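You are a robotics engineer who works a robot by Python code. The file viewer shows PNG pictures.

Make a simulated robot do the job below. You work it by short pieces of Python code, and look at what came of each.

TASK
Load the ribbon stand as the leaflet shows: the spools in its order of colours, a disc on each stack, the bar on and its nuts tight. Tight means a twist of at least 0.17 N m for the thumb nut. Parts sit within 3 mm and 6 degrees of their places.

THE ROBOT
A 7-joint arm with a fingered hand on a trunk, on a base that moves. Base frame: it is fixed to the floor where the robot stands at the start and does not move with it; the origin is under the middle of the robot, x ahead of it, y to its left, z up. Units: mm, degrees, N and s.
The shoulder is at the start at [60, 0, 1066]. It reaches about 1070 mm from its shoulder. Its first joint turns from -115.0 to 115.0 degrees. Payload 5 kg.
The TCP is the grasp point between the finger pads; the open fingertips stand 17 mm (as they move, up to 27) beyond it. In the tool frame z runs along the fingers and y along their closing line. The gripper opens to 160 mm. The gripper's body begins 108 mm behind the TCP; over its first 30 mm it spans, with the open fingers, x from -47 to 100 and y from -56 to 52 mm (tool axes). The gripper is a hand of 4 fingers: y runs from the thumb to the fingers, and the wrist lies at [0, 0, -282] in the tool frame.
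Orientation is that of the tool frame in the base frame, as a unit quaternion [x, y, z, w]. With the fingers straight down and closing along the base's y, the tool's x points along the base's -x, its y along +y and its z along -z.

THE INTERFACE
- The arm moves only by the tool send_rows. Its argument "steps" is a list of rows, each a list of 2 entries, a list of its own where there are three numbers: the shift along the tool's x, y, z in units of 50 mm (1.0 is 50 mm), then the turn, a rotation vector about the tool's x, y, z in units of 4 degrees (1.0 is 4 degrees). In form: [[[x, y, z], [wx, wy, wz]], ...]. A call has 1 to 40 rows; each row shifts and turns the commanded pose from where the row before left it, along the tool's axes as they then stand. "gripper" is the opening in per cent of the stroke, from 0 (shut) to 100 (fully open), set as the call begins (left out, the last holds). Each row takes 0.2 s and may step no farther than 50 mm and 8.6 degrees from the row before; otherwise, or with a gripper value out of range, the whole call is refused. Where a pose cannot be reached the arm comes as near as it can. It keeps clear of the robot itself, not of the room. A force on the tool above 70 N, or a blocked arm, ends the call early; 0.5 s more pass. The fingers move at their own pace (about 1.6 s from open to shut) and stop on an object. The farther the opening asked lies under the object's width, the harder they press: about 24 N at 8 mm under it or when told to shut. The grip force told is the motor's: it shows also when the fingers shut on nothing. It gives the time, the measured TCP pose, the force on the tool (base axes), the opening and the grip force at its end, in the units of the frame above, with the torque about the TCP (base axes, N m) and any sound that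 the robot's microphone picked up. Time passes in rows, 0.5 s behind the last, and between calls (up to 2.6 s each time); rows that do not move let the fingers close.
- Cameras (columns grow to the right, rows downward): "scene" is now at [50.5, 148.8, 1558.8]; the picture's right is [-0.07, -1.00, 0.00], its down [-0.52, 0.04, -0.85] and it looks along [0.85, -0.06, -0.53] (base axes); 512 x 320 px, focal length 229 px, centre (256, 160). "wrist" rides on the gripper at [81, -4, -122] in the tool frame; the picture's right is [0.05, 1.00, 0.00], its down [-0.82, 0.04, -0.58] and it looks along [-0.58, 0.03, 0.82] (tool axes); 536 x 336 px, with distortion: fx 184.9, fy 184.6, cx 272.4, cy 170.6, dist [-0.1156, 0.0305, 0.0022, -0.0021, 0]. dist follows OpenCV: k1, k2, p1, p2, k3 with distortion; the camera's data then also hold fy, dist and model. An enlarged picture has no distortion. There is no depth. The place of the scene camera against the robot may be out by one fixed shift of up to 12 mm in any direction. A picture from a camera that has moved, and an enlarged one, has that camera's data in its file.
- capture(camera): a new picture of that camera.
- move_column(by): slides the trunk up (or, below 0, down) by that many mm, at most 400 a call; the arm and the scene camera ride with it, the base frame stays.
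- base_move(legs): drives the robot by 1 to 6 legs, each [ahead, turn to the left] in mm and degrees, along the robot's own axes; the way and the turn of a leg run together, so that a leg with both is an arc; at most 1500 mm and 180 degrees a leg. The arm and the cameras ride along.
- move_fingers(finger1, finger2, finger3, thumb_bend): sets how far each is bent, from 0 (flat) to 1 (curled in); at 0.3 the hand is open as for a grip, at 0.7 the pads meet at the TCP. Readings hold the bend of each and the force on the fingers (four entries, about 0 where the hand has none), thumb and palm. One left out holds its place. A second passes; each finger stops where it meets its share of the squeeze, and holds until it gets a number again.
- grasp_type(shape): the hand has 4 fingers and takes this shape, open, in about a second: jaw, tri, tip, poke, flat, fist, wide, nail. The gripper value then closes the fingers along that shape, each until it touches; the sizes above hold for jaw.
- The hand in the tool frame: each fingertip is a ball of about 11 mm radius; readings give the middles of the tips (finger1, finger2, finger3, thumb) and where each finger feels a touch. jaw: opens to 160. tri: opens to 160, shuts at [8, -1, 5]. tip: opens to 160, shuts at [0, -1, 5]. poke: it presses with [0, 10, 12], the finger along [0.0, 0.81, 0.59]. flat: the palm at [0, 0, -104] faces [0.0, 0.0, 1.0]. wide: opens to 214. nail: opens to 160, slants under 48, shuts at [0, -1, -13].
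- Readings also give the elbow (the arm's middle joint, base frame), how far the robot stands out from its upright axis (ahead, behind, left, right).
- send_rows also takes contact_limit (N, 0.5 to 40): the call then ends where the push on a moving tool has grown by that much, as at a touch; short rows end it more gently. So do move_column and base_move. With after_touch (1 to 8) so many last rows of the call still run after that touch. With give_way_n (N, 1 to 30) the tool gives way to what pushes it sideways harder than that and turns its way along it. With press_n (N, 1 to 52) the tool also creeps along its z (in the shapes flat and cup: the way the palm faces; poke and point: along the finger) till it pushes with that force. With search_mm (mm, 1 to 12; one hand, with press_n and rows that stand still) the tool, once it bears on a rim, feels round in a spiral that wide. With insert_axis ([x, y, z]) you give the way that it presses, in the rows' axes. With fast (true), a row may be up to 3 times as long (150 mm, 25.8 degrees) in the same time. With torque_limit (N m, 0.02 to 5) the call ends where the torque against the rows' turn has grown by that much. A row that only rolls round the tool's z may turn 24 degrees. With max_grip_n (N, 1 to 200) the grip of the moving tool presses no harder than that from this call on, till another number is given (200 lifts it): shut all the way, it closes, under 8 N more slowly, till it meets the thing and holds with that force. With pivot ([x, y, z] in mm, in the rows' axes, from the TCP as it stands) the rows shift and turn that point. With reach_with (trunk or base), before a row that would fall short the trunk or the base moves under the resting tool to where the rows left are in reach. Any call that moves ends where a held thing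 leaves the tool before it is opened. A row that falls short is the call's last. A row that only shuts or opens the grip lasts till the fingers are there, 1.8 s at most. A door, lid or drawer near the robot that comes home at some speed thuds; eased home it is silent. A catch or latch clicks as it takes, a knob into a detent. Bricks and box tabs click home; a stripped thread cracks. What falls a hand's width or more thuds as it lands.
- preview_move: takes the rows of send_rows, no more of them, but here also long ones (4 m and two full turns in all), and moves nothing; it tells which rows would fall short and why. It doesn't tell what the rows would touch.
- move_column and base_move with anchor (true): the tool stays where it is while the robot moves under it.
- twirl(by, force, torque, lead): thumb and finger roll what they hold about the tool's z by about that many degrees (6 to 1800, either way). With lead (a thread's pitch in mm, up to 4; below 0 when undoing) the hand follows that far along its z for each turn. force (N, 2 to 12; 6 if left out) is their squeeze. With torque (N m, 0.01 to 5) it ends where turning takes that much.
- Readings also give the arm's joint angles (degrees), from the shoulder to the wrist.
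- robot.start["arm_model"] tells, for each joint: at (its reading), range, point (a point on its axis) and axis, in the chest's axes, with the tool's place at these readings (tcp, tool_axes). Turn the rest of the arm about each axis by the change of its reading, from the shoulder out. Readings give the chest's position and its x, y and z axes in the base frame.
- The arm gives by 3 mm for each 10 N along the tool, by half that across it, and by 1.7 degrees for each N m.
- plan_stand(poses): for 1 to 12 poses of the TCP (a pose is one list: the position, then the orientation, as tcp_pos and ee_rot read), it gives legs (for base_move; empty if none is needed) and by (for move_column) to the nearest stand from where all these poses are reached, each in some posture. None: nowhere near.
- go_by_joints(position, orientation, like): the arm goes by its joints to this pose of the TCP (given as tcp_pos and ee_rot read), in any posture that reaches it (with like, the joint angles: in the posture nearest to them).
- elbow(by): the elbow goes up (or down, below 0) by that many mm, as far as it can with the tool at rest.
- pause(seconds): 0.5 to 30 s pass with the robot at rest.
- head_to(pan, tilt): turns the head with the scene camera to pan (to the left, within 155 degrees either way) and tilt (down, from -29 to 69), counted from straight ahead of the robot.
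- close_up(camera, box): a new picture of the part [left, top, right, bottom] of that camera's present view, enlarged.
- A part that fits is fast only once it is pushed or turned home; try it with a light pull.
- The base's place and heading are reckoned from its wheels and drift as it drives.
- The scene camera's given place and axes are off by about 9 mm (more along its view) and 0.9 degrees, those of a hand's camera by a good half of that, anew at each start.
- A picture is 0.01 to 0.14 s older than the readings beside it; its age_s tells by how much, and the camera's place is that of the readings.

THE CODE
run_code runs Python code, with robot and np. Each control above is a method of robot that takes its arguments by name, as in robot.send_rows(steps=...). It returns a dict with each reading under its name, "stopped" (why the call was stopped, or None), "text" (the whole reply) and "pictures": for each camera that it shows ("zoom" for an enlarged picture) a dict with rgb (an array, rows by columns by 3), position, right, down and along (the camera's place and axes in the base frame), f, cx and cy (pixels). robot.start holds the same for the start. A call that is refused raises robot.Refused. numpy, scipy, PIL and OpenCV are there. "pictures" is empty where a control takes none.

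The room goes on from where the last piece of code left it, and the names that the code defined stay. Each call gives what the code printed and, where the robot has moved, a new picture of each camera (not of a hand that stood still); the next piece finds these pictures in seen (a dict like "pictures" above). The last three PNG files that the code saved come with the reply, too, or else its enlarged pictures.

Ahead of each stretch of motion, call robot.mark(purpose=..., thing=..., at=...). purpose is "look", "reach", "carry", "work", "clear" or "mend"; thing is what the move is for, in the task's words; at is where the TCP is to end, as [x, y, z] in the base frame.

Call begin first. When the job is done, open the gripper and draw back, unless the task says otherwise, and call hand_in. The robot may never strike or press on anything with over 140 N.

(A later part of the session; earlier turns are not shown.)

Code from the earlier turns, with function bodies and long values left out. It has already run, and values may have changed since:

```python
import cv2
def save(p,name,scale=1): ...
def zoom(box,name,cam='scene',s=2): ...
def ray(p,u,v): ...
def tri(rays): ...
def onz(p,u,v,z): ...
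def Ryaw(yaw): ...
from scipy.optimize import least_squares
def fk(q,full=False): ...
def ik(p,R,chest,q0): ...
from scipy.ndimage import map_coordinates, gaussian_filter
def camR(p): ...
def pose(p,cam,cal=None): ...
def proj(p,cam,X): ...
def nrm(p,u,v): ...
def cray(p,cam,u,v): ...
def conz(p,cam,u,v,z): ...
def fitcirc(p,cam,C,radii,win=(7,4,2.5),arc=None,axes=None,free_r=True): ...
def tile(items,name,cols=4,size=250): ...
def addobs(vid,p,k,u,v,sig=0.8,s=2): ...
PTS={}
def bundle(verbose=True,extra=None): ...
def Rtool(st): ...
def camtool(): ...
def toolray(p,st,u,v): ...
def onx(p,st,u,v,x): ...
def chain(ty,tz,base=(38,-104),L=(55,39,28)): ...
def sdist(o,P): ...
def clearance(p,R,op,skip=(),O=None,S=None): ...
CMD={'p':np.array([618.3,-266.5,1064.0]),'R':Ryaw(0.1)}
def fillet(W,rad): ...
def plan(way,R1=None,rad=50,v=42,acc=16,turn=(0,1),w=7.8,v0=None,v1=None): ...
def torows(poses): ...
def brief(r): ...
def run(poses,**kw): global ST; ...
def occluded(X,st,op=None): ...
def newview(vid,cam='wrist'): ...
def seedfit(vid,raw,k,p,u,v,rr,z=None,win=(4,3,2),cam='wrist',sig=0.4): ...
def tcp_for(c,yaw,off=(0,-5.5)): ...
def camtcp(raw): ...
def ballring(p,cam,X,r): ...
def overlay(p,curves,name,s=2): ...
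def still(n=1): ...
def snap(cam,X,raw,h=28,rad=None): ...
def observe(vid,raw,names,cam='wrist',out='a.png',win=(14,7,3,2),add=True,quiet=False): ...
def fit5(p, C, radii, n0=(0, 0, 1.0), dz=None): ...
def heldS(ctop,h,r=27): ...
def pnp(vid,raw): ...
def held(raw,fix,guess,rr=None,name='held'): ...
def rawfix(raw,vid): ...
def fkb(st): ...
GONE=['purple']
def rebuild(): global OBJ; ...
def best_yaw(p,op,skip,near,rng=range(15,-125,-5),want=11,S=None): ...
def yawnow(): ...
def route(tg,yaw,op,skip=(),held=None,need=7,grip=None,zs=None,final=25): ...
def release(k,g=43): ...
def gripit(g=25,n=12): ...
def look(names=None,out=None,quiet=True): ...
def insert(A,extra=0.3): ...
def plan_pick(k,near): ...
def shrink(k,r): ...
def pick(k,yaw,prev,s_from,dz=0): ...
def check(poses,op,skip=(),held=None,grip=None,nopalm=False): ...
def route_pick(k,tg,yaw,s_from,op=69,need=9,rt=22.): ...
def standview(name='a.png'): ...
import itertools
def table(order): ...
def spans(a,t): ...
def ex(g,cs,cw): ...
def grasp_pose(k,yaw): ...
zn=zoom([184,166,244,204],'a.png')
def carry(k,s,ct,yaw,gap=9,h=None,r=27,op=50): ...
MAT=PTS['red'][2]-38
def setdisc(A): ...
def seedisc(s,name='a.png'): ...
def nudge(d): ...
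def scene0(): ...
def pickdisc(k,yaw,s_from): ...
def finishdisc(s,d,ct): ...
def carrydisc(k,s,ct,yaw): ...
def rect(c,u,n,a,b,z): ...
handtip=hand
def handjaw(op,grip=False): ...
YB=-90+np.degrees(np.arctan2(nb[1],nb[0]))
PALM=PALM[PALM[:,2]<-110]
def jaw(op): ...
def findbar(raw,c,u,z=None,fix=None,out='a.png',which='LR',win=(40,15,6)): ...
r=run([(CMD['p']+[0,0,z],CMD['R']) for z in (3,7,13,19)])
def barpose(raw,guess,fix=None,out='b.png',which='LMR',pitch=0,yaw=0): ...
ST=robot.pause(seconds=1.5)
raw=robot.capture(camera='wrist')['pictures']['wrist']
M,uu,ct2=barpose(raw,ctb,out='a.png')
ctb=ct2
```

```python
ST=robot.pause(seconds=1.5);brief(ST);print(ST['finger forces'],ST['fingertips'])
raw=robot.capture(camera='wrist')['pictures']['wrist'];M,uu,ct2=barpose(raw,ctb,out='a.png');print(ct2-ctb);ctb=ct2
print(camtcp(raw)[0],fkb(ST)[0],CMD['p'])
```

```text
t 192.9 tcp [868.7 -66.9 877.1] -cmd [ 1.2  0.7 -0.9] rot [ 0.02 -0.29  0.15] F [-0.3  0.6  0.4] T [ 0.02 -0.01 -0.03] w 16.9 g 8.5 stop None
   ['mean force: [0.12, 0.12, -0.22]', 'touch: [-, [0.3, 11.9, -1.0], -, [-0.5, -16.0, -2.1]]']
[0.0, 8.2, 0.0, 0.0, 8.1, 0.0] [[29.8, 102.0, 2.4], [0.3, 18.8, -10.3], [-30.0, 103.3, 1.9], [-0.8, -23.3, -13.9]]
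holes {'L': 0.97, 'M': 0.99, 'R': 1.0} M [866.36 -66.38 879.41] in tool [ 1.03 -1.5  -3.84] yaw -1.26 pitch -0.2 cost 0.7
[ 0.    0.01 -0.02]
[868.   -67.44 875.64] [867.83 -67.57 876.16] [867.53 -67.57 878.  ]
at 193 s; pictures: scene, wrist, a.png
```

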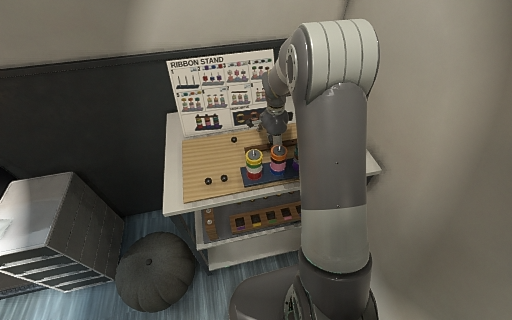

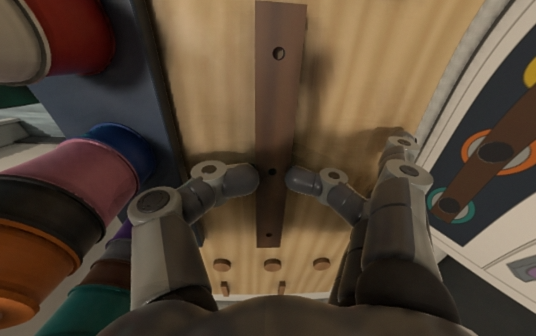

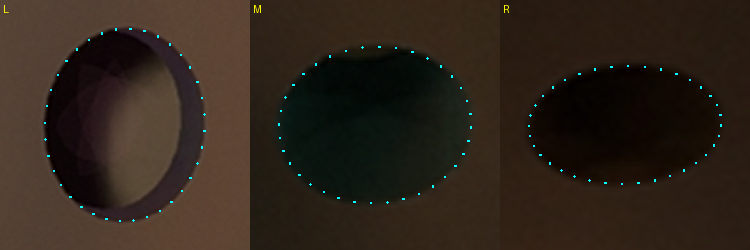

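```python
def handnail(op,grip=False):
    S=[]
    def add(x,P,rad):
        P=np.array(P,float)
        for i in range(3):
            for t in np.linspace(0,1,7):
                q=P[i]*(1-t)+P[i+1]*t;S.append([x,q[0],q[1],rad[i]*(1-t)+rad[i+1]*t])
    d=(op-40)/2
    add(0,[(38,-104),(62+d*.4,-58),(53.5+d,-24),(31.5+d,-11)],[14,14,12,12]);add(0,[(-38,-104),(-71-d*.45,-59),(-55-d,-21),(-33.7-d,-14)],[16,15.5,12.5,12.5])
    for x in (-30,30):
        add(x,[(38,-104),(66,-58),(88,-25),(101,3)],[14,14,12,12]);add(x,[(38,-104),(72,-62),(101,-34),(124,-14)],[14,14,12,11])
    return np.r_[np.array(S),PALM]
hand=handnail;rebuild()
hb=np.array([[ctb[0]+x,ctb[1]+y,ctb[2]+5,5] for x in np.linspace(-105,105,43) for y in (-9,0,9)])
us=PTS['pLt']-PTS['pRt'];us/=np.linalg.norm(us);print('stand yaw',np.degrees(np.arctan2(-us[0],us[1])))
off=CMD['R'].apply(ctb);tg=np.r_[PTS['pMt'][:2]-off[:2]+[-0.4,0],PTS['pMt'][2]+5+10-off[2]+2.3];print(tg)
p0=CMD['p'].copy()
ps_=plan([np.r_[p0[:2]+[3,0],tg[2]+14],np.r_[tg[:2],tg[2]+14],tg],rad=[60,13],v=26,acc=7,v1=2)
print(len(ps_),check(ps_[:-2],20,held=hb),np.array([p for p,_ in ps_]).round(0).tolist())
assert check(ps_[:-2],20,held=hb)[0]>5
r=run(ps_);print(r['finger forces'])
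raw=robot.capture(camera='wrist')['pictures']['wrist'];M,uu,ctb=barpose(raw,ctb);print(PTS['pMt']-M+[0,0,10])
zoom([220,0,330,130],'a.png',cam='wrist');zoom([238,125,318,175],'c.png')
```

```text
stand yaw -1.31269941539542
[ 747.47  -51.54 1018.29]
14 (11.4, 'stackM', 1) [[868.0, -68.0, 885.0], [868.0, -68.0, 898.0], [868.0, -68.0, 918.0], [869.0, -68.0, 942.0], [869.0, -68.0, 968.0], [868.0, -67.0, 993.0], [857.0, -66.0, 1015.0], [837.0, -63.0, 1029.0], [812.0, -60.0, 1032.0], [788.0, -57.0, 1032.0], [768.0, -54.0, 1032.0], [753.0, -52.0, 1031.0], [748.0, -52.0, 1023.0], [747.0, -52.0, 1018.0]]
t 196.1 tcp [ 747.8  -52.3 1014.9] -cmd [ 0.3 -0.8 -3.4] rot [ 0.1  -0.05  0.15] F [-0.5  0.  -0.6] T [0.01 0.02 0.02] w 16.7 g 9.0 stop None
   ['touch: [-, [-0.4, 12.6, -1.0], -, [-0.8, -15.8, -0.8]]', "joints allow a turn about the tool's z of: [200.0, -140.0]"]
[0.0, 8.0, 0.1, 0.1, 8.2, 0.1]
holes {'L': 0.99, 'M': 0.96, 'R': 1.0} M [ 745.77  -49.57 1018.56] in tool [ 1.03 -2.37 -3.58] yaw -1.29 pitch -0.12 cost 1.3
[ 0.47 -0.9  -3.8 ]
at 196 s; pictures: scene, wrist, b.png, a.png, c.png
```

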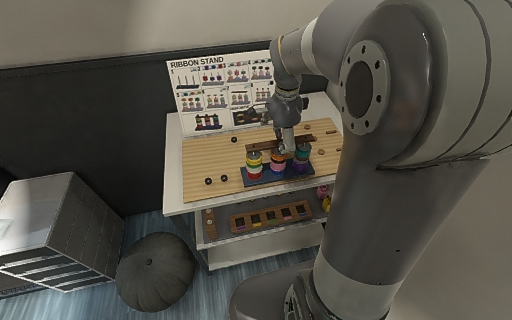

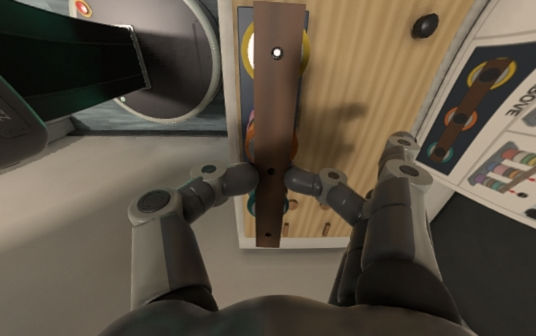

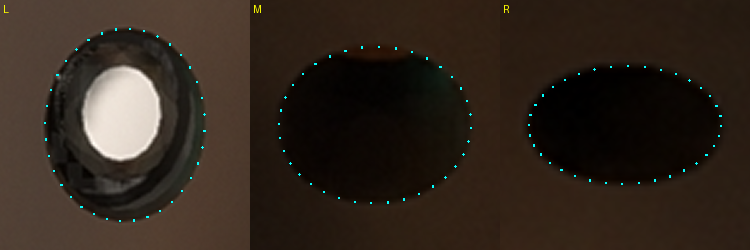

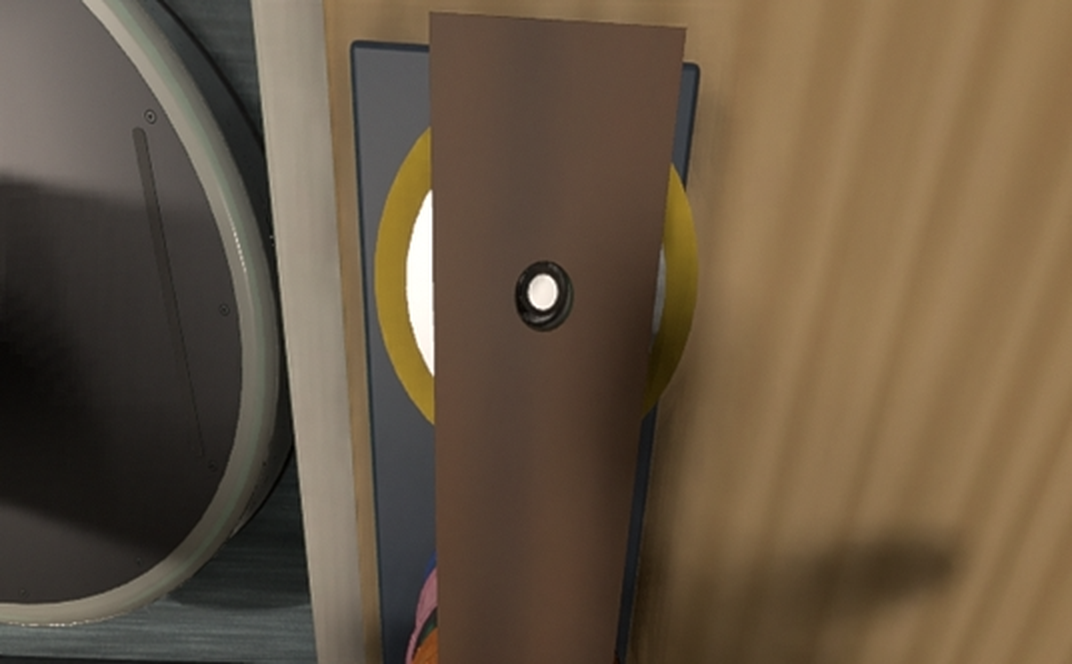

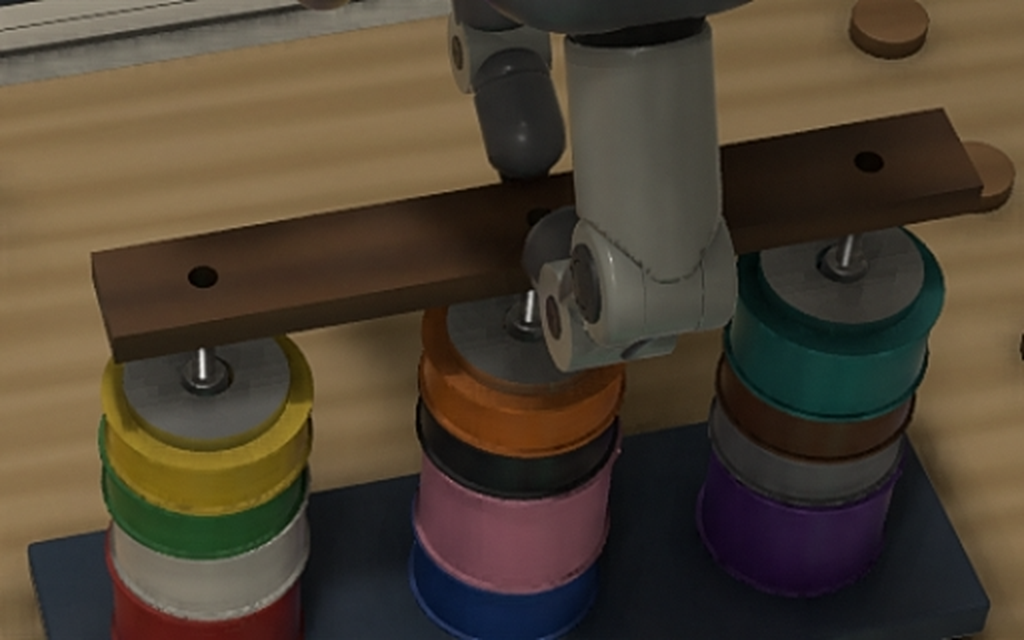

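```python
def studL(raw,M,uu):
    G=PTS['pLt'];p=snap('wrist',G,raw);ft=fitcirc(p,'wrist',G,[2.0],win=(14,8),free_r=False);ft=fitcirc(p,'wrist',ft['C'],[2.0],win=(4,2))
    hL=M+85*uu;print('stud',ft['C'],ft['r'],ft['inl'],'hole',hL,'stud-hole',(ft['C']-hL)[:2]);return (ft['C']-hL)[:2],(p,ft,'stud')
dL,it=studL(raw,M,uu);tile([it],'a.png',cols=1,size=400)
dyaw=np.degrees(np.arctan2(-us[0],us[1])-np.arctan2(-uu[0],uu[1]));print('dyaw',dyaw)
```

```text
stud [ 748.18   35.66 1004.79] [2.02] 1.0 hole [ 747.68   35.4  1018.38] stud-hole [0.5  0.26]
dyaw -0.02559541625205139
at 196 s; pictures: a.png
```

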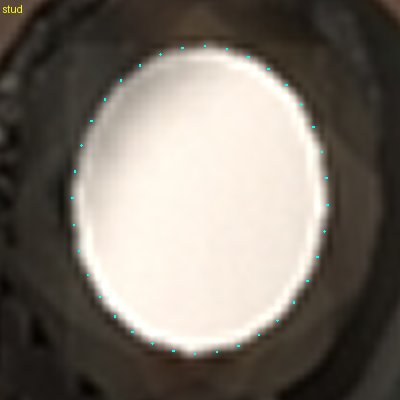

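```python
p0=CMD['p']+[0.6,0.25,0]
ps_=[(p0-[0,0,z],CMD['R']) for z in (1.5,3.5,6,9,13,17,20.5,23,25,26.5)]
r=run(ps_,contact_limit=4);print(r['finger forces'])
raw=robot.capture(camera='wrist')['pictures']['wrist'];M,uu,ctb=barpose(raw,ctb,which='MR',out=None)
zoom([200,0,350,260],'a.png',cam='wrist');zoom([238,130,318,180],'c.png')
```

```text
t 198.6 tcp [749.4 -50.5 990.4] -cmd [ 1.3  0.8 -1.4] rot [0.19 0.03 0.15] F [-2.   0.5  3.5] T [-0.02  0.05 -0.01] w 17.7 g 8.8 stop None
   ['touch: [-, [0.5, 12.0, -1.5], -, [0.0, -16.0, -1.7]]', "joints allow a turn about the tool's z of: [200.0, -150.0]"]
[0.1, 8.9, 0.1, 0.0, 11.0, 0.0]
holes {'M': 0.74, 'R': 0.72} M [746.5  -62.66 987.36] in tool [-11.64  -1.97   2.25] yaw -1.1 pitch 1.92 cost 11.0
at 199 s; pictures: scene, wrist, a.png, c.png
```

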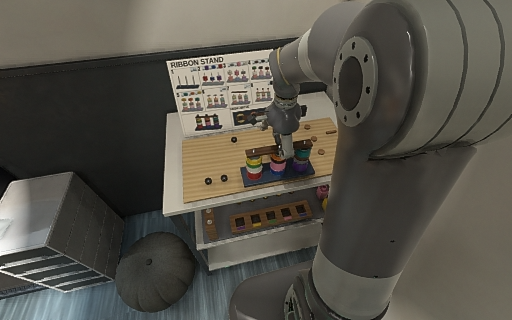

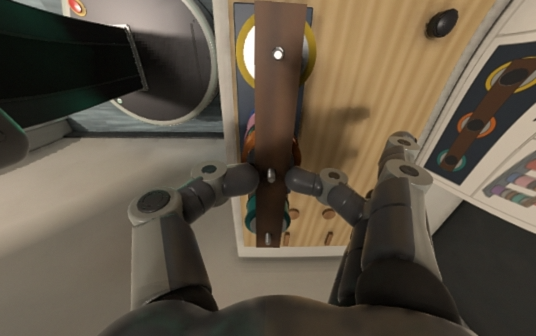

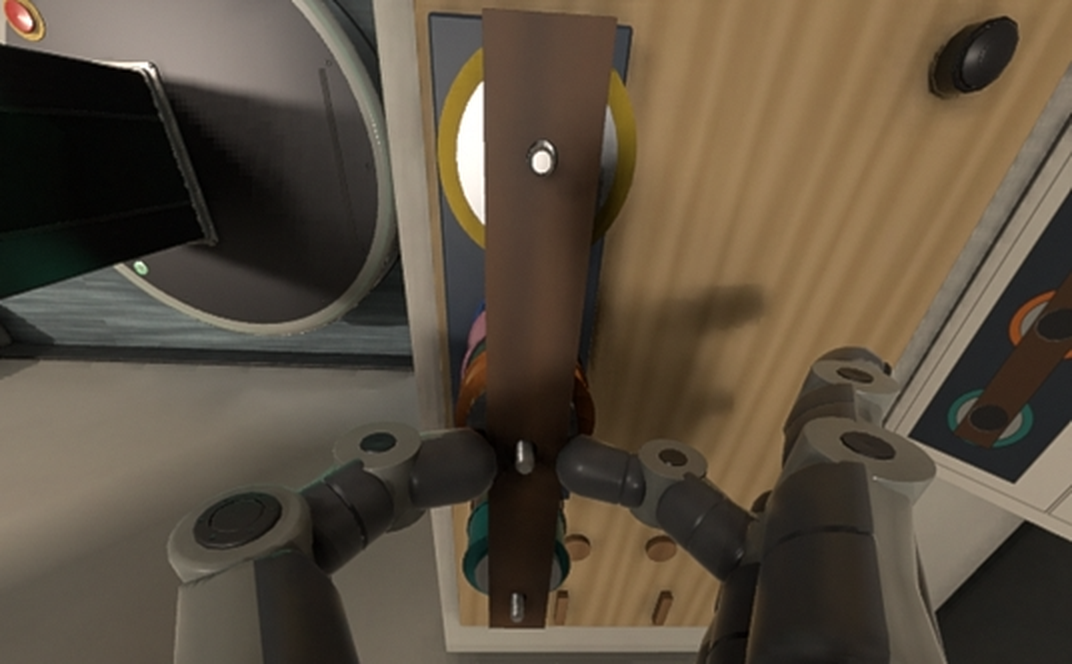

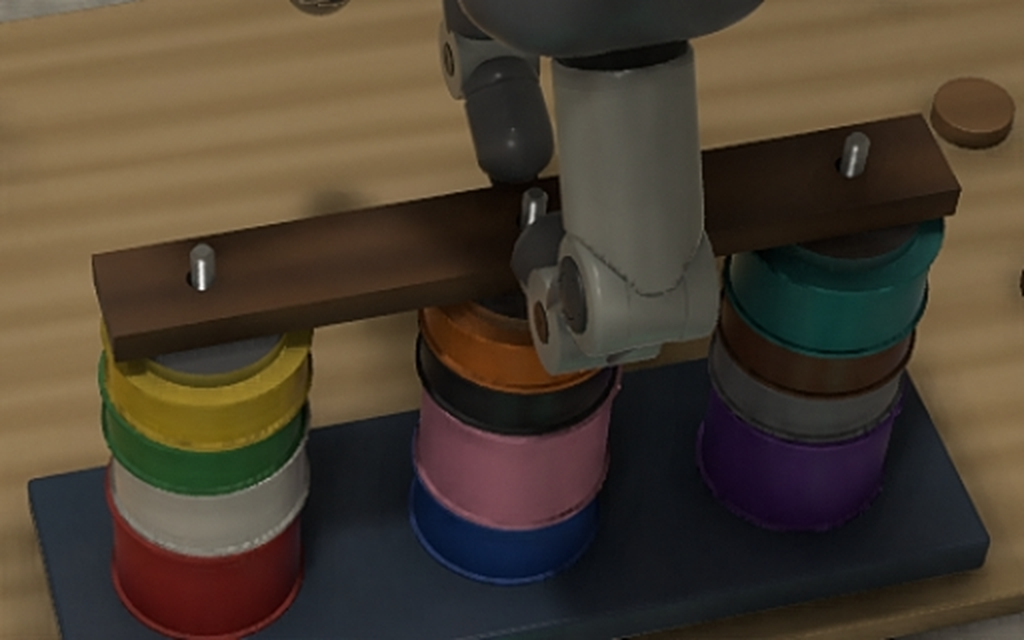

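```python
tg0=np.r_[CMD['p'][:2],1040.]
robot.mark(purpose='clear',thing='bar',at=[float(x) for x in tg0])
r=run(still(1)+plan([tg0],YB,v=22,acc=10,turn=(0.3,1)),gripper=26);print(r['fingertips'])
raw=robot.capture(camera='wrist')['pictures']['wrist'];print(camtcp(raw)[0],fkb(ST)[0])
zoom([238,130,318,180],'a.png');zoom([200,0,460,230],'b.png',cam='wrist')
```

```text
t 200.9 tcp [ 747.1  -49.8 1040.4] -cmd [-1.   1.5  0.4] rot [-0.08  0.08 -0.01] F [ 0.  -0.2  0. ] T [-0.03 -0.02  0.04] w 40.9 g 0.1 stop None
   ["joints allow a turn about the tool's z of: [200.0, -140.0]"]
[[29.9, 124.3, -14.5], [0.1, 31.3, -12.0], [-30.4, 124.5, -14.8], [0.1, -33.6, -14.2]]
[ 747.98  -50.39 1038.11] [ 747.17  -50.1  1039.  ]
at 201 s; pictures: scene, wrist, a.png, b.png
```

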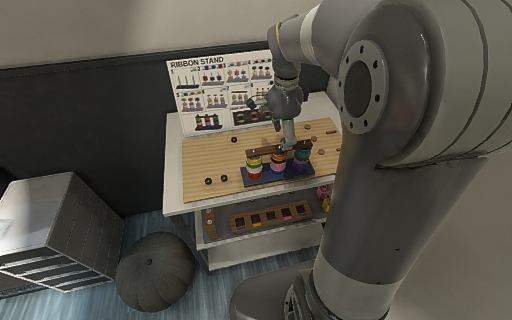

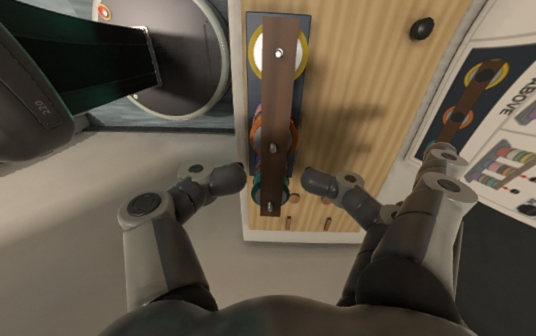

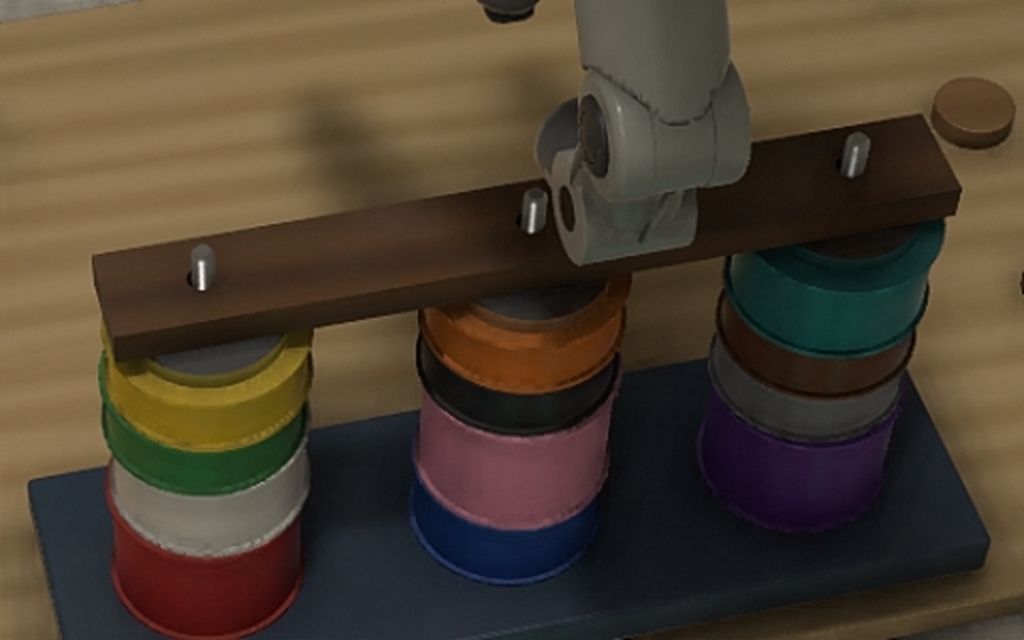

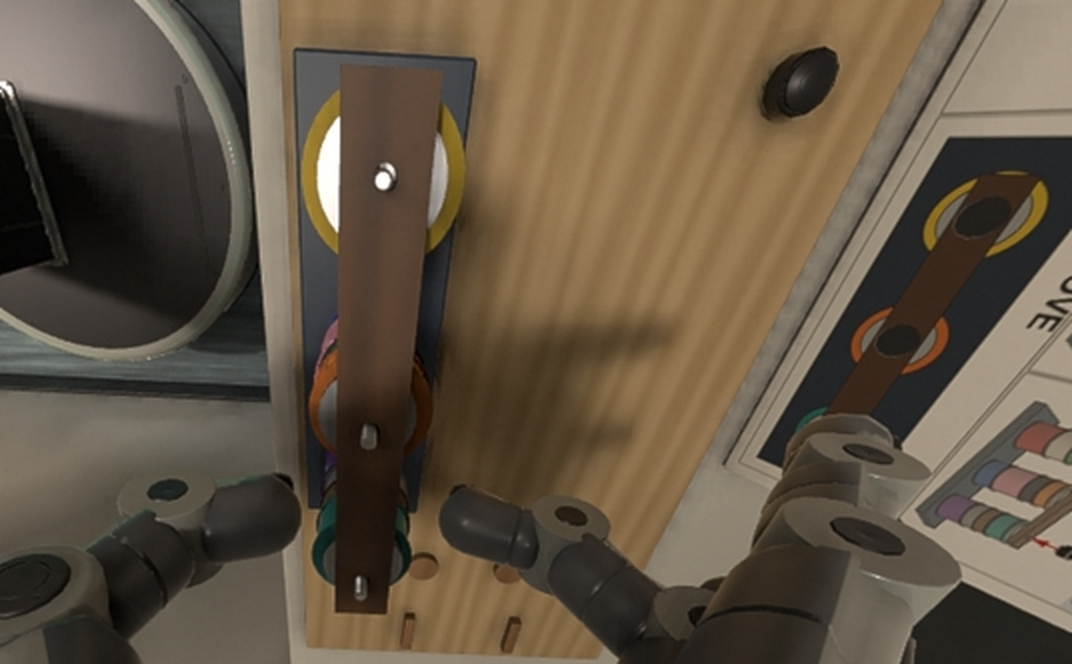

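```python
OBJ1=scene0
BARTOP=PTS['pMs'][2]+10
NUTON={}
def scene0():
    O=OBJ1();ang=O['base'][5];O['topbar']=('box',PTS['pMs'][:2].copy(),(14.5,110),MAT,BARTOP,ang)
    for s,z in NUTON.items(): O['nuton'+s]=('cyl',PTS['p'+s+'t'][:2].copy(),12.5,MAT,z)
    return O
hand=handtip;rebuild()
tg=tcp_for(np.r_[PTS['nut2'][:2],912.],YB,(0,-1.0))
robot.mark(purpose='reach',thing='thumb nut',at=[float(tg[0]),float(tg[1]),882.])
ST=robot.grasp_type(shape='tip')
ps_=plan([np.r_[tg[:2]+[0,8],1040],np.r_[tg[:2],960],tg],YB,rad=[70,30]);print(len(ps_),check(ps_,42),check(ps_,120),np.array([p for p,_ in ps_]).round(0).tolist())
assert check(ps_,42)[0]>8 and check(ps_[:6],150)[0]>8
r=run(ps_,gripper=26);print(r['fingertips'])
raw=robot.capture(camera='wrist')['pictures']['wrist']
q2=snap('wrist',PTS['nut2'],raw);save(q2,'a.png',2);q1=snap('wrist',PTS['nut1'],raw);save(q1,'b.png',2)
```

```text
10 (19.5, 'nut2', 10) (47.0, 'topbar', 10) [[749.0, -37.0, 1040.0], [751.0, -8.0, 1040.0], [753.0, 31.0, 1040.0], [756.0, 70.0, 1040.0], [758.0, 109.0, 1038.0], [761.0, 143.0, 1019.0], [761.0, 144.0, 981.0], [761.0, 142.0, 947.0], [761.0, 142.0, 924.0], [761.0, 142.0, 912.0]]
t 204.3 tcp [760.3 142.1 909.5] -cmd [-0.7 -0.1 -2.5] rot [-0.08  0.24 -0.01] F [ 0.3 -0.1 -0.3] T [-0.01 -0.02 -0.01] w 43.8 g 3.6 stop None
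   ["joints allow a turn about the tool's z of: [280.0, -210.0]"]
[[30.7, 122.9, -12.7], [-0.5, 28.0, 5.4], [-29.5, 122.7, -12.6], [-0.1, -36.0, 4.3]]
at 204 s; pictures: scene, wrist, a.png, b.png
```

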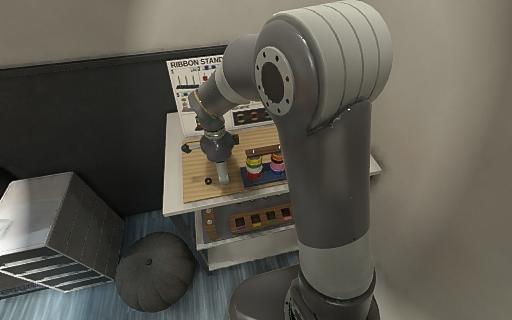

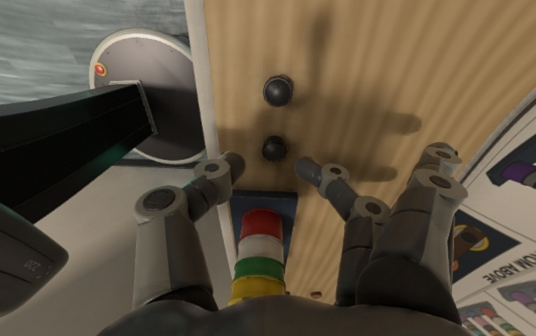

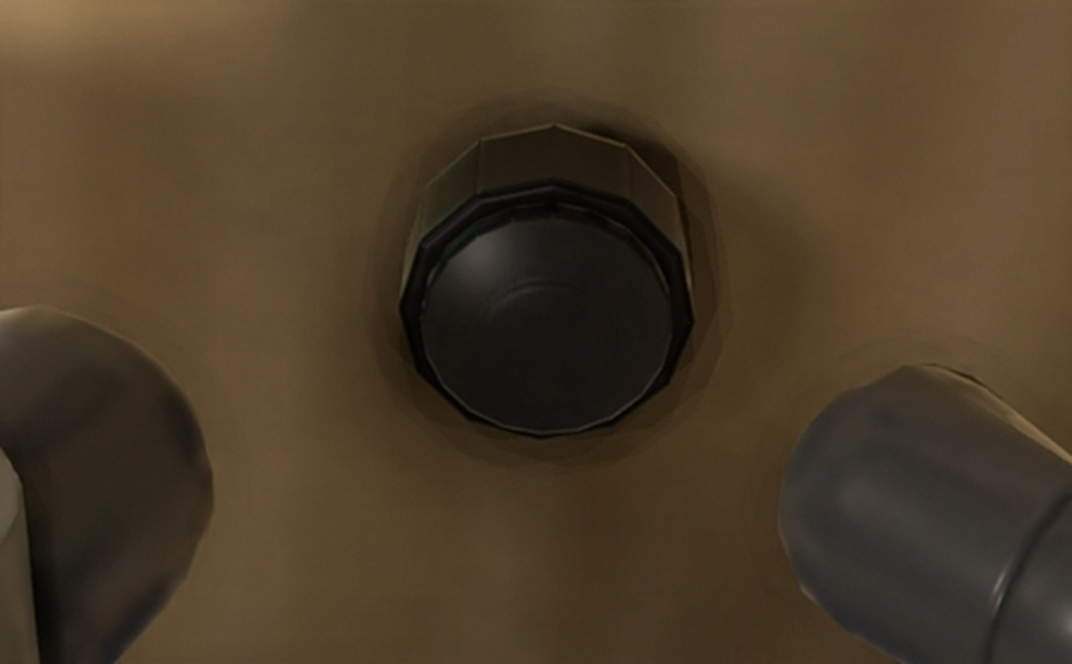

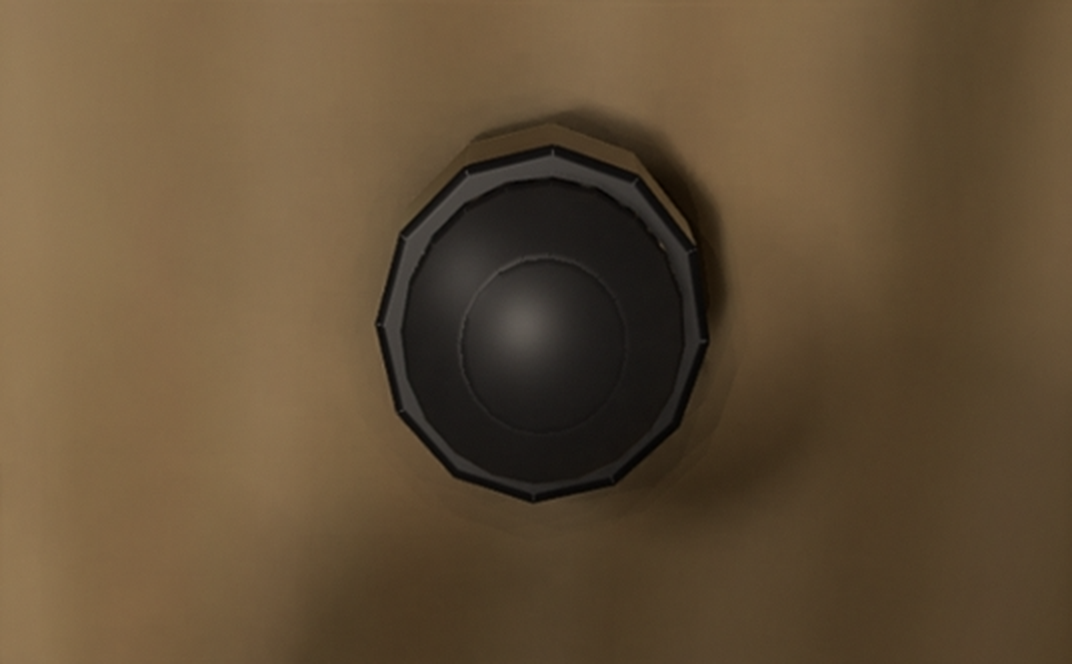

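```python
def poly(C,R,ph,t,n=(0,0,1.)):
    n=np.array(n,float);e1=np.cross([0,1.,0],n);e1/=np.linalg.norm(e1);e2=np.cross(n,e1)
    a=(t-ph)%(np.pi/6)-np.pi/12;r=R*np.cos(np.pi/12)/np.cos(a)
    return C+np.outer(r*np.cos(t),e1)+np.outer(r*np.sin(t),e2)
def fitpoly(p,C,R,ph=None,cam='wrist',wins=(14,7,4,2.5),mask=None,n=(0,0,1.)):
    img=np.sqrt(gaussian_filter(np.asarray(p['rgb'],float).mean(2),0.7)+3);best=None
    th=np.linspace(0,2*np.pi,144,endpoint=False)
    for ph0 in ([ph] if ph is not None else np.radians([0,10,20])):
        x=np.r_[0,0,R,ph0];C0=np.array(C,float)
        for iw,w in enumerate(wins):
            P3=poly(C0+[x[0],x[1],0],x[2],x[3],th,n);P=proj(p,cam,P3);T=proj(p,cam,poly(C0+[x[0],x[1],0],x[2],x[3],th+0.004,n))-P
            N=np.c_[T[:,1],-T[:,0]];N/=np.linalg.norm(N,axis=1)[:,None];N*=np.sign(((P-P.mean(0))*N).sum(1))[:,None]
            s=np.arange(-w,w+.01,.25);Q=P[:,None]+s[None,:,None]*N[:,None]
            g=np.gradient(gaussian_filter(map_coordinates(img,[Q[...,1]-.5,Q[...,0]-.5],order=1,mode='nearest'),(0,2),mode='nearest'),axis=1)  # dark inside, light outside
            k=g.argmax(1);ok=(k>0)&(k<len(s)-1)&(g.max(1)>0.2*np.median(g.max(1)))
            if mask is not None: ok&=mask(P3)
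            kk=np.clip(k,1,len(s)-2);ii=np.arange(len(k));a,b,c=g[ii,kk-1],g[ii,kk],g[ii,kk+1];E=P+(s[kk]+.125*(a-c)/(a-2*b+c-1e-9))[:,None]*N
            o,Rc=pose(p,cam);d=np.c_[(E[ok]-[p['cx'],p['cy']])/p['f'],np.ones(ok.sum())]@Rc.T;nn=np.array(n,float)
            def f(y):
                c=C0+[y[0],y[1],0];X=o+d*(((c-o)@nn)/(d@nn))[:,None]-c;t=np.arctan2(X[:,1],X[:,0]);a=(t-y[3])%(np.pi/6)-np.pi/12
                return np.r_[np.linalg.norm(X,axis=1)*np.cos(a)-y[2]*np.cos(np.pi/12),(y[2]-R)*(3 if iw==0 else 1e-3)]
            sol=least_squares(f,x,loss='cauchy',f_scale=0.2 if iw<2 else 0.07);x=sol.x
        inl=(np.abs(sol.fun[:-1])<0.1).sum()/144
        if best is None or inl>best['inl']:
            Cc=C0+[x[0],x[1],0];best=dict(C=Cc,R=x[2],ph=x[3]%(np.pi/6),inl=inl,uv=proj(p,cam,Cc)[0],rings=[proj(p,cam,poly(Cc,x[2],x[3],th,n))])
    return best
ZN=MAT+17.5
it=[]
for k,q in (('nut2',q2),('nut1',q1)):
    ft=fitpoly(q,np.r_[PTS[k][:2],ZN],12.3);print(k,ft['C'],ft['R'],np.degrees(ft['ph']),ft['inl']);it.append((q,ft,k))
tile(it,'a.png',cols=2,size=500)
NV=[(q2,it[0][1]),(q1,it[1][1])];print(camtcp(raw)[0],fkb(ST)[0])
for (q,ft),(u,v),(u1,v1) in zip(NV,[(555,125),(552,123)],[(553,180),(553,146)]):
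    o,d=cray(q,'wrist',u/2,v/2);V=conz(q,'wrist',u1/2,v1/2,ZN);t=((V-o)[:2]@d[:2])/(d[:2]@d[:2]);print('knurl bottom below top',ZN-(o+t*d)[2])
```

```text
nut2 [760.94 143.58 878.21] 12.362279281357177 28.82290608182322 0.8680555555555556
nut1 [762.13 198.8  878.21] 12.326147754196771 28.743136956521717 0.9444444444444444
[761.05 142.27 908.53] [760.19 141.47 909.47]
knurl bottom below top 10.508424984342469
knurl bottom below top 11.734040740168894
at 204 s; pictures: a.png
```

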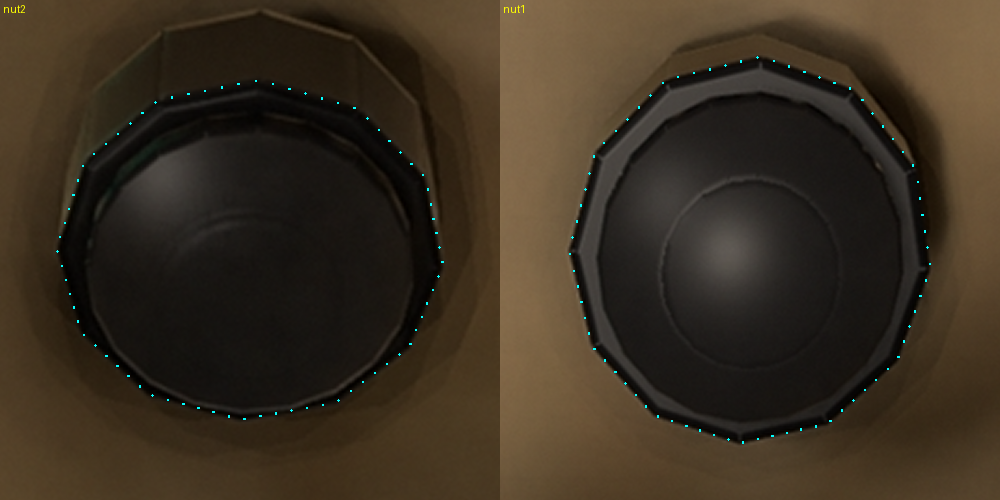

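```python
ZN=MAT+16.7
for k,(q,ft) in zip(('nut2','nut1'),NV): PTS[k]=conz(q,'wrist',*ft['uv'],ZN);print(PTS[k])
tg=tcp_for(np.r_[PTS['nut2'][:2],MAT+20.8],YB,(0,-1.0))+[0,-0.3,0]
r=run(plan([tg],v=16,acc=8,v1=2.5));print(r['fingertips']);assert np.linalg.norm(r['wrist_force'])<6
r=run(still(2),gripper=8,max_grip_n=8);print(r['fingertips'],r['finger forces'])
raw=robot.capture(camera='wrist')['pictures']['wrist'];p_,R_=camtcp(raw);print(p_,fkb(ST)[0])
def nutmask(raw):
    p_,R_=camtcp(raw)
    return lambda P:np.abs(R_.inv().apply(P-P.mean(0))[:,1])<10.3
q=snap('wrist',PTS['nut2'],raw);ft=fitpoly(q,PTS['nut2'],12.4,mask=nutmask(raw));print(ft['C'],ft['R'],np.degrees(ft['ph']),ft['inl'],'in tool',R_.inv().apply(ft['C']-p_));overlay(q,ft['rings'],'a.png')
```

```text
[760.94 143.14 877.41]
[762.15 198.64 877.41]
t 205.5 tcp [762.2 143.3 880.2] -cmd [ 0.3  0.5 -1.3] rot [-0.08  0.24 -0.01] F [-0.8 -0.8  3.4] T [-0.02  0.08  0.01] w 42.5 g 0.0 stop None
   ['touch: [-, [0.4, 30.2, 18.5], -, [-0.1, -38.3, 17.4]]', "joints allow a turn about the tool's z of: [280.0, -210.0]"]
[[30.6, 121.8, -13.1], [-0.7, 30.5, 5.9], [-30.0, 124.7, -13.7], [-0.1, -34.2, 3.6]]
t 206.4 tcp [761.7 143.6 879.9] -cmd [-0.2  0.8 -1.6] rot [0.   0.32 0.15] F [-0.8  0.8  3.4] T [ 0.01  0.12 -0.01] w 23.4 g 7.5 stop None
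   ['mean force: [-0.89, 0.16, 3.66]', 'touch: [-, [-0.8, 10.9, 5.1], -, [-0.4, -18.5, 9.9]]', "joints allow a turn about the tool's z of: [280.0, -210.0]"]
[[29.8, 114.7, -5.6], [0.0, 20.0, 6.2], [-30.0, 119.3, -10.0], [0.0, -24.2, 4.5]] [0.1, 5.0, 0.1, 0.0, 8.7, 0.0]
[762.97 141.53 878.43] [762.64 142.34 879.76]
[761.99 141.91 877.41] 12.324751526786814 0.362771756134186 0.2986111111111111 in tool [ 0.35 -0.97  1.02]
at 206 s; pictures: scene, wrist, a.png
```

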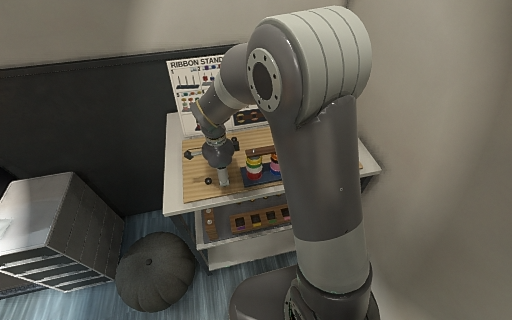

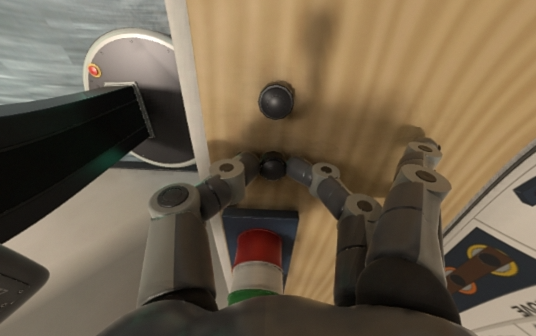

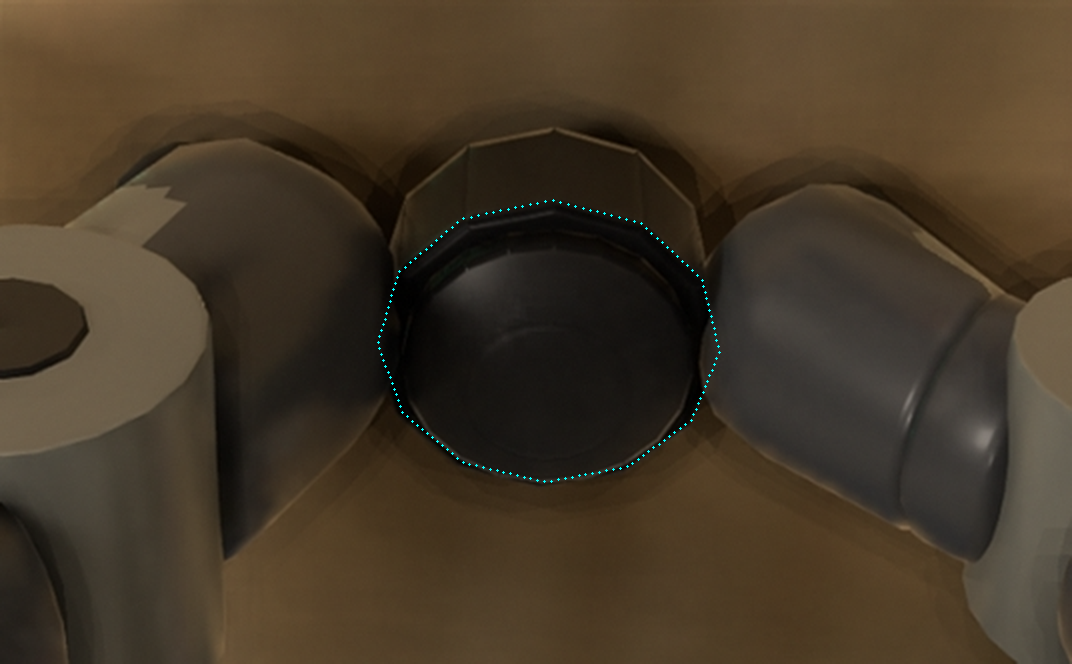

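```python
it=[]
for k in ('nut1','nut2'):
    ft=fitpoly(zn,PTS[k],12.4,ph=np.radians(28.8),cam='scene',wins=(8,4,3,2),mask=lambda P:(P-P.mean(0))[:,0]>-3);print(k,ft['C'],ft['R'],ft['inl']);it.append((zn,ft,k))
print('scene delta',it[0][1]['C']-it[1][1]['C'])
# rectify both nuts onto the plane and cross-correlate
def ortho(p,cam,C,half=16,res=0.05):
    g=np.arange(-half,half,res);X,Y=np.meshgrid(g,g);uv=proj(p,cam,np.c_[C[0]+X.ravel(),C[1]+Y.ravel(),np.full(X.size,C[2])])
    return map_coordinates(np.sqrt(np.asarray(p['rgb'],float).mean(2)),[uv[:,1]-.5,uv[:,0]-.5],order=3).reshape(X.shape).astype(np.float32)
a=ortho(zn,'scene',PTS['nut1'],14);b=ortho(zn,'scene',PTS['nut2'],17);m=cv2.matchTemplate(b,a,cv2.TM_CCOEFF_NORMED);j,i=np.unravel_index(m.argmax(),m.shape);print('xcorr delta',PTS['nut1'][:2]-PTS['nut2'][:2]-np.array([i-60,j-60])*.05,m.max())
for z in (15,16,17,18): print(z,conz(q1,'wrist',*NV[1][1]['uv'],MAT+z)-conz(q2,'wrist',*NV[0][1]['uv'],MAT+z))
qq=snap('wrist',PTS['nut1'],raw);ft1=fitpoly(qq,PTS['nut1'],12.4);print('nut1 now',ft1['C'],ft1['R'],ft1['inl']);it.append((qq,ft1,'n1'))
tile(it,'a.png',cols=3,size=350)
QREF=q;RAWREF=raw
```

```text
nut1 [762.01 198.34 877.41] 12.452794643900443 0.4722222222222222
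nut2 [760.73 142.42 877.41] 12.444158339416038 0.4166666666666667
scene delta [ 1.28 55.92  0.  ]
xcorr delta [ 1.2 55.9] 0.9655003
15 [ 1.22 56.09  0.  ]
16 [ 1.21 55.74  0.  ]
17 [ 1.2  55.39  0.  ]
18 [ 1.19 55.04  0.  ]
nut1 now [762.64 197.24 877.41] 12.389366751398756 0.9444444444444444
at 206 s; pictures: a.png
```

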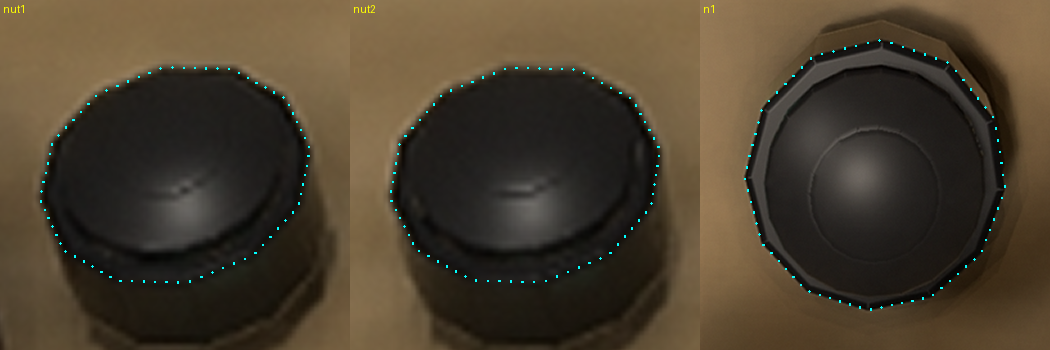

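```python
RN=12.47
def nut_in_hand(raw,zt=1.8,out='a.png',guess=(-0.3,-1.0)):
    p_,R_=camtcp(raw);G=p_+R_.apply([guess[0],guess[1],zt]);q=snap('wrist',p_+R_.apply([0,-1,2]),raw)
    ft=fitpoly(q,G,RN,mask=lambda P:(np.abs(R_.inv().apply(P-P.mean(0))[:,1])<10.5),wins=(10,6,4,2.5))
    # keep the near edge where it is found, with the known size
    xh=R_.apply([1,0,0]);xh[2]=0;C=ft['C']+xh*(ft['R']-RN)
    ct=R_.inv().apply(C-p_);print('nut in tool',ct,'R',round(ft['R'],2),'ph',round(np.degrees(ft['ph']),1),'inl',round(ft['inl'],2))
    th=np.linspace(0,2*np.pi,96,endpoint=False)
    if out: overlay(q,[proj(q,'wrist',poly(C,RN,ft['ph'],th)),proj(q,'wrist',poly(C-[0,0,10.7],RN,ft['ph'],th[(np.c_[np.cos(th),np.sin(th)]@xh[:2])>0.3]))],out)
    return C,ct,q
C,ctn,_=nut_in_hand(raw,out='b.png')
NB=18.2   # nut's underside in tool z
def carrynut(k,s,ctn,yaw,gap=4):
    GONE.append(k);rebuild();hs=np.array([[ctn[0],ctn[1],z,12.5] for z in (2,NB-12.5)]+[[ctn[0]+x,ctn[1]+y,NB-3,3] for x in (-9,9) for y in (-9,9)])
    tg=tcp_for(np.r_[PTS['p'+s+'t'][:2],PTS['p'+s+'t'][2]+gap+NB+1.5],yaw,ctn);p0=CMD['p'].copy()
    for rad in (120,90,60,40,25):
        ps=plan([np.r_[p0[:2],tg[2]+24],np.r_[tg[:2],tg[2]+24],tg],yaw,rad=[rad,20],v=38,acc=12,turn=(0.15,0.85),v1=2)
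        c=check(ps[:-2],22,held=hs)
        if c[0]>9: break
    print(len(ps),rad,c);assert c[0]>9
    robot.mark(purpose='carry',thing='thumb nut',at=[float(tg[0]),float(tg[1]),float(tg[2]-gap-2)])
    r=run(ps);print(r['fingertips'],r['finger forces']);assert r['stopped'] is None
carrynut('nut2','R',ctn,YB)
raw,fix=look(['pMt','pLt'],quiet=False);C,ctn,q=nut_in_hand(raw);print('stud - nut',PTS['pRt']-(C+fix[:3])+[0,0,NB-1.8])
zoom([275,125,325,160],'c.png')
```

```text
nut in tool [-0.27 -0.95  1.8 ] R 12.41 ph 0.9 inl 0.31
14 120 (24.3, 'pinR', 12)
t 209.7 tcp [ 744.7 -135.4 1026.8] -cmd [-0.5 -0.  -1.6] rot [ 0.    0.16 -0.01] F [ 0.4 -0.7 -0.9] T [ 0.02  0.01 -0.01] w 21.8 g 8.1 stop None
   ['touch: [-, [-1.0, 11.9, 6.7], -, [-1.2, -13.5, 3.9]]', "joints allow a turn about the tool's z of: [210.0, -130.0]"]
[[30.2, 103.3, 1.4], [0.0, 20.0, 6.2], [-29.8, 98.5, 3.4], [0.1, -22.2, 3.5]] [0.1, 6.7, 0.1, 0.1, 6.7, 0.0]
pMt d [ 0.08 -1.08] r [2.3] 0.42 0.53 REJ
[]
nut in tool [-0.31 -0.24  1.8 ] R 12.47 ph 29.1 inl 0.4
stud - nut [-1.16  1.64 -3.24]
at 210 s; pictures: scene, wrist, b.png, a.png, c.png
```

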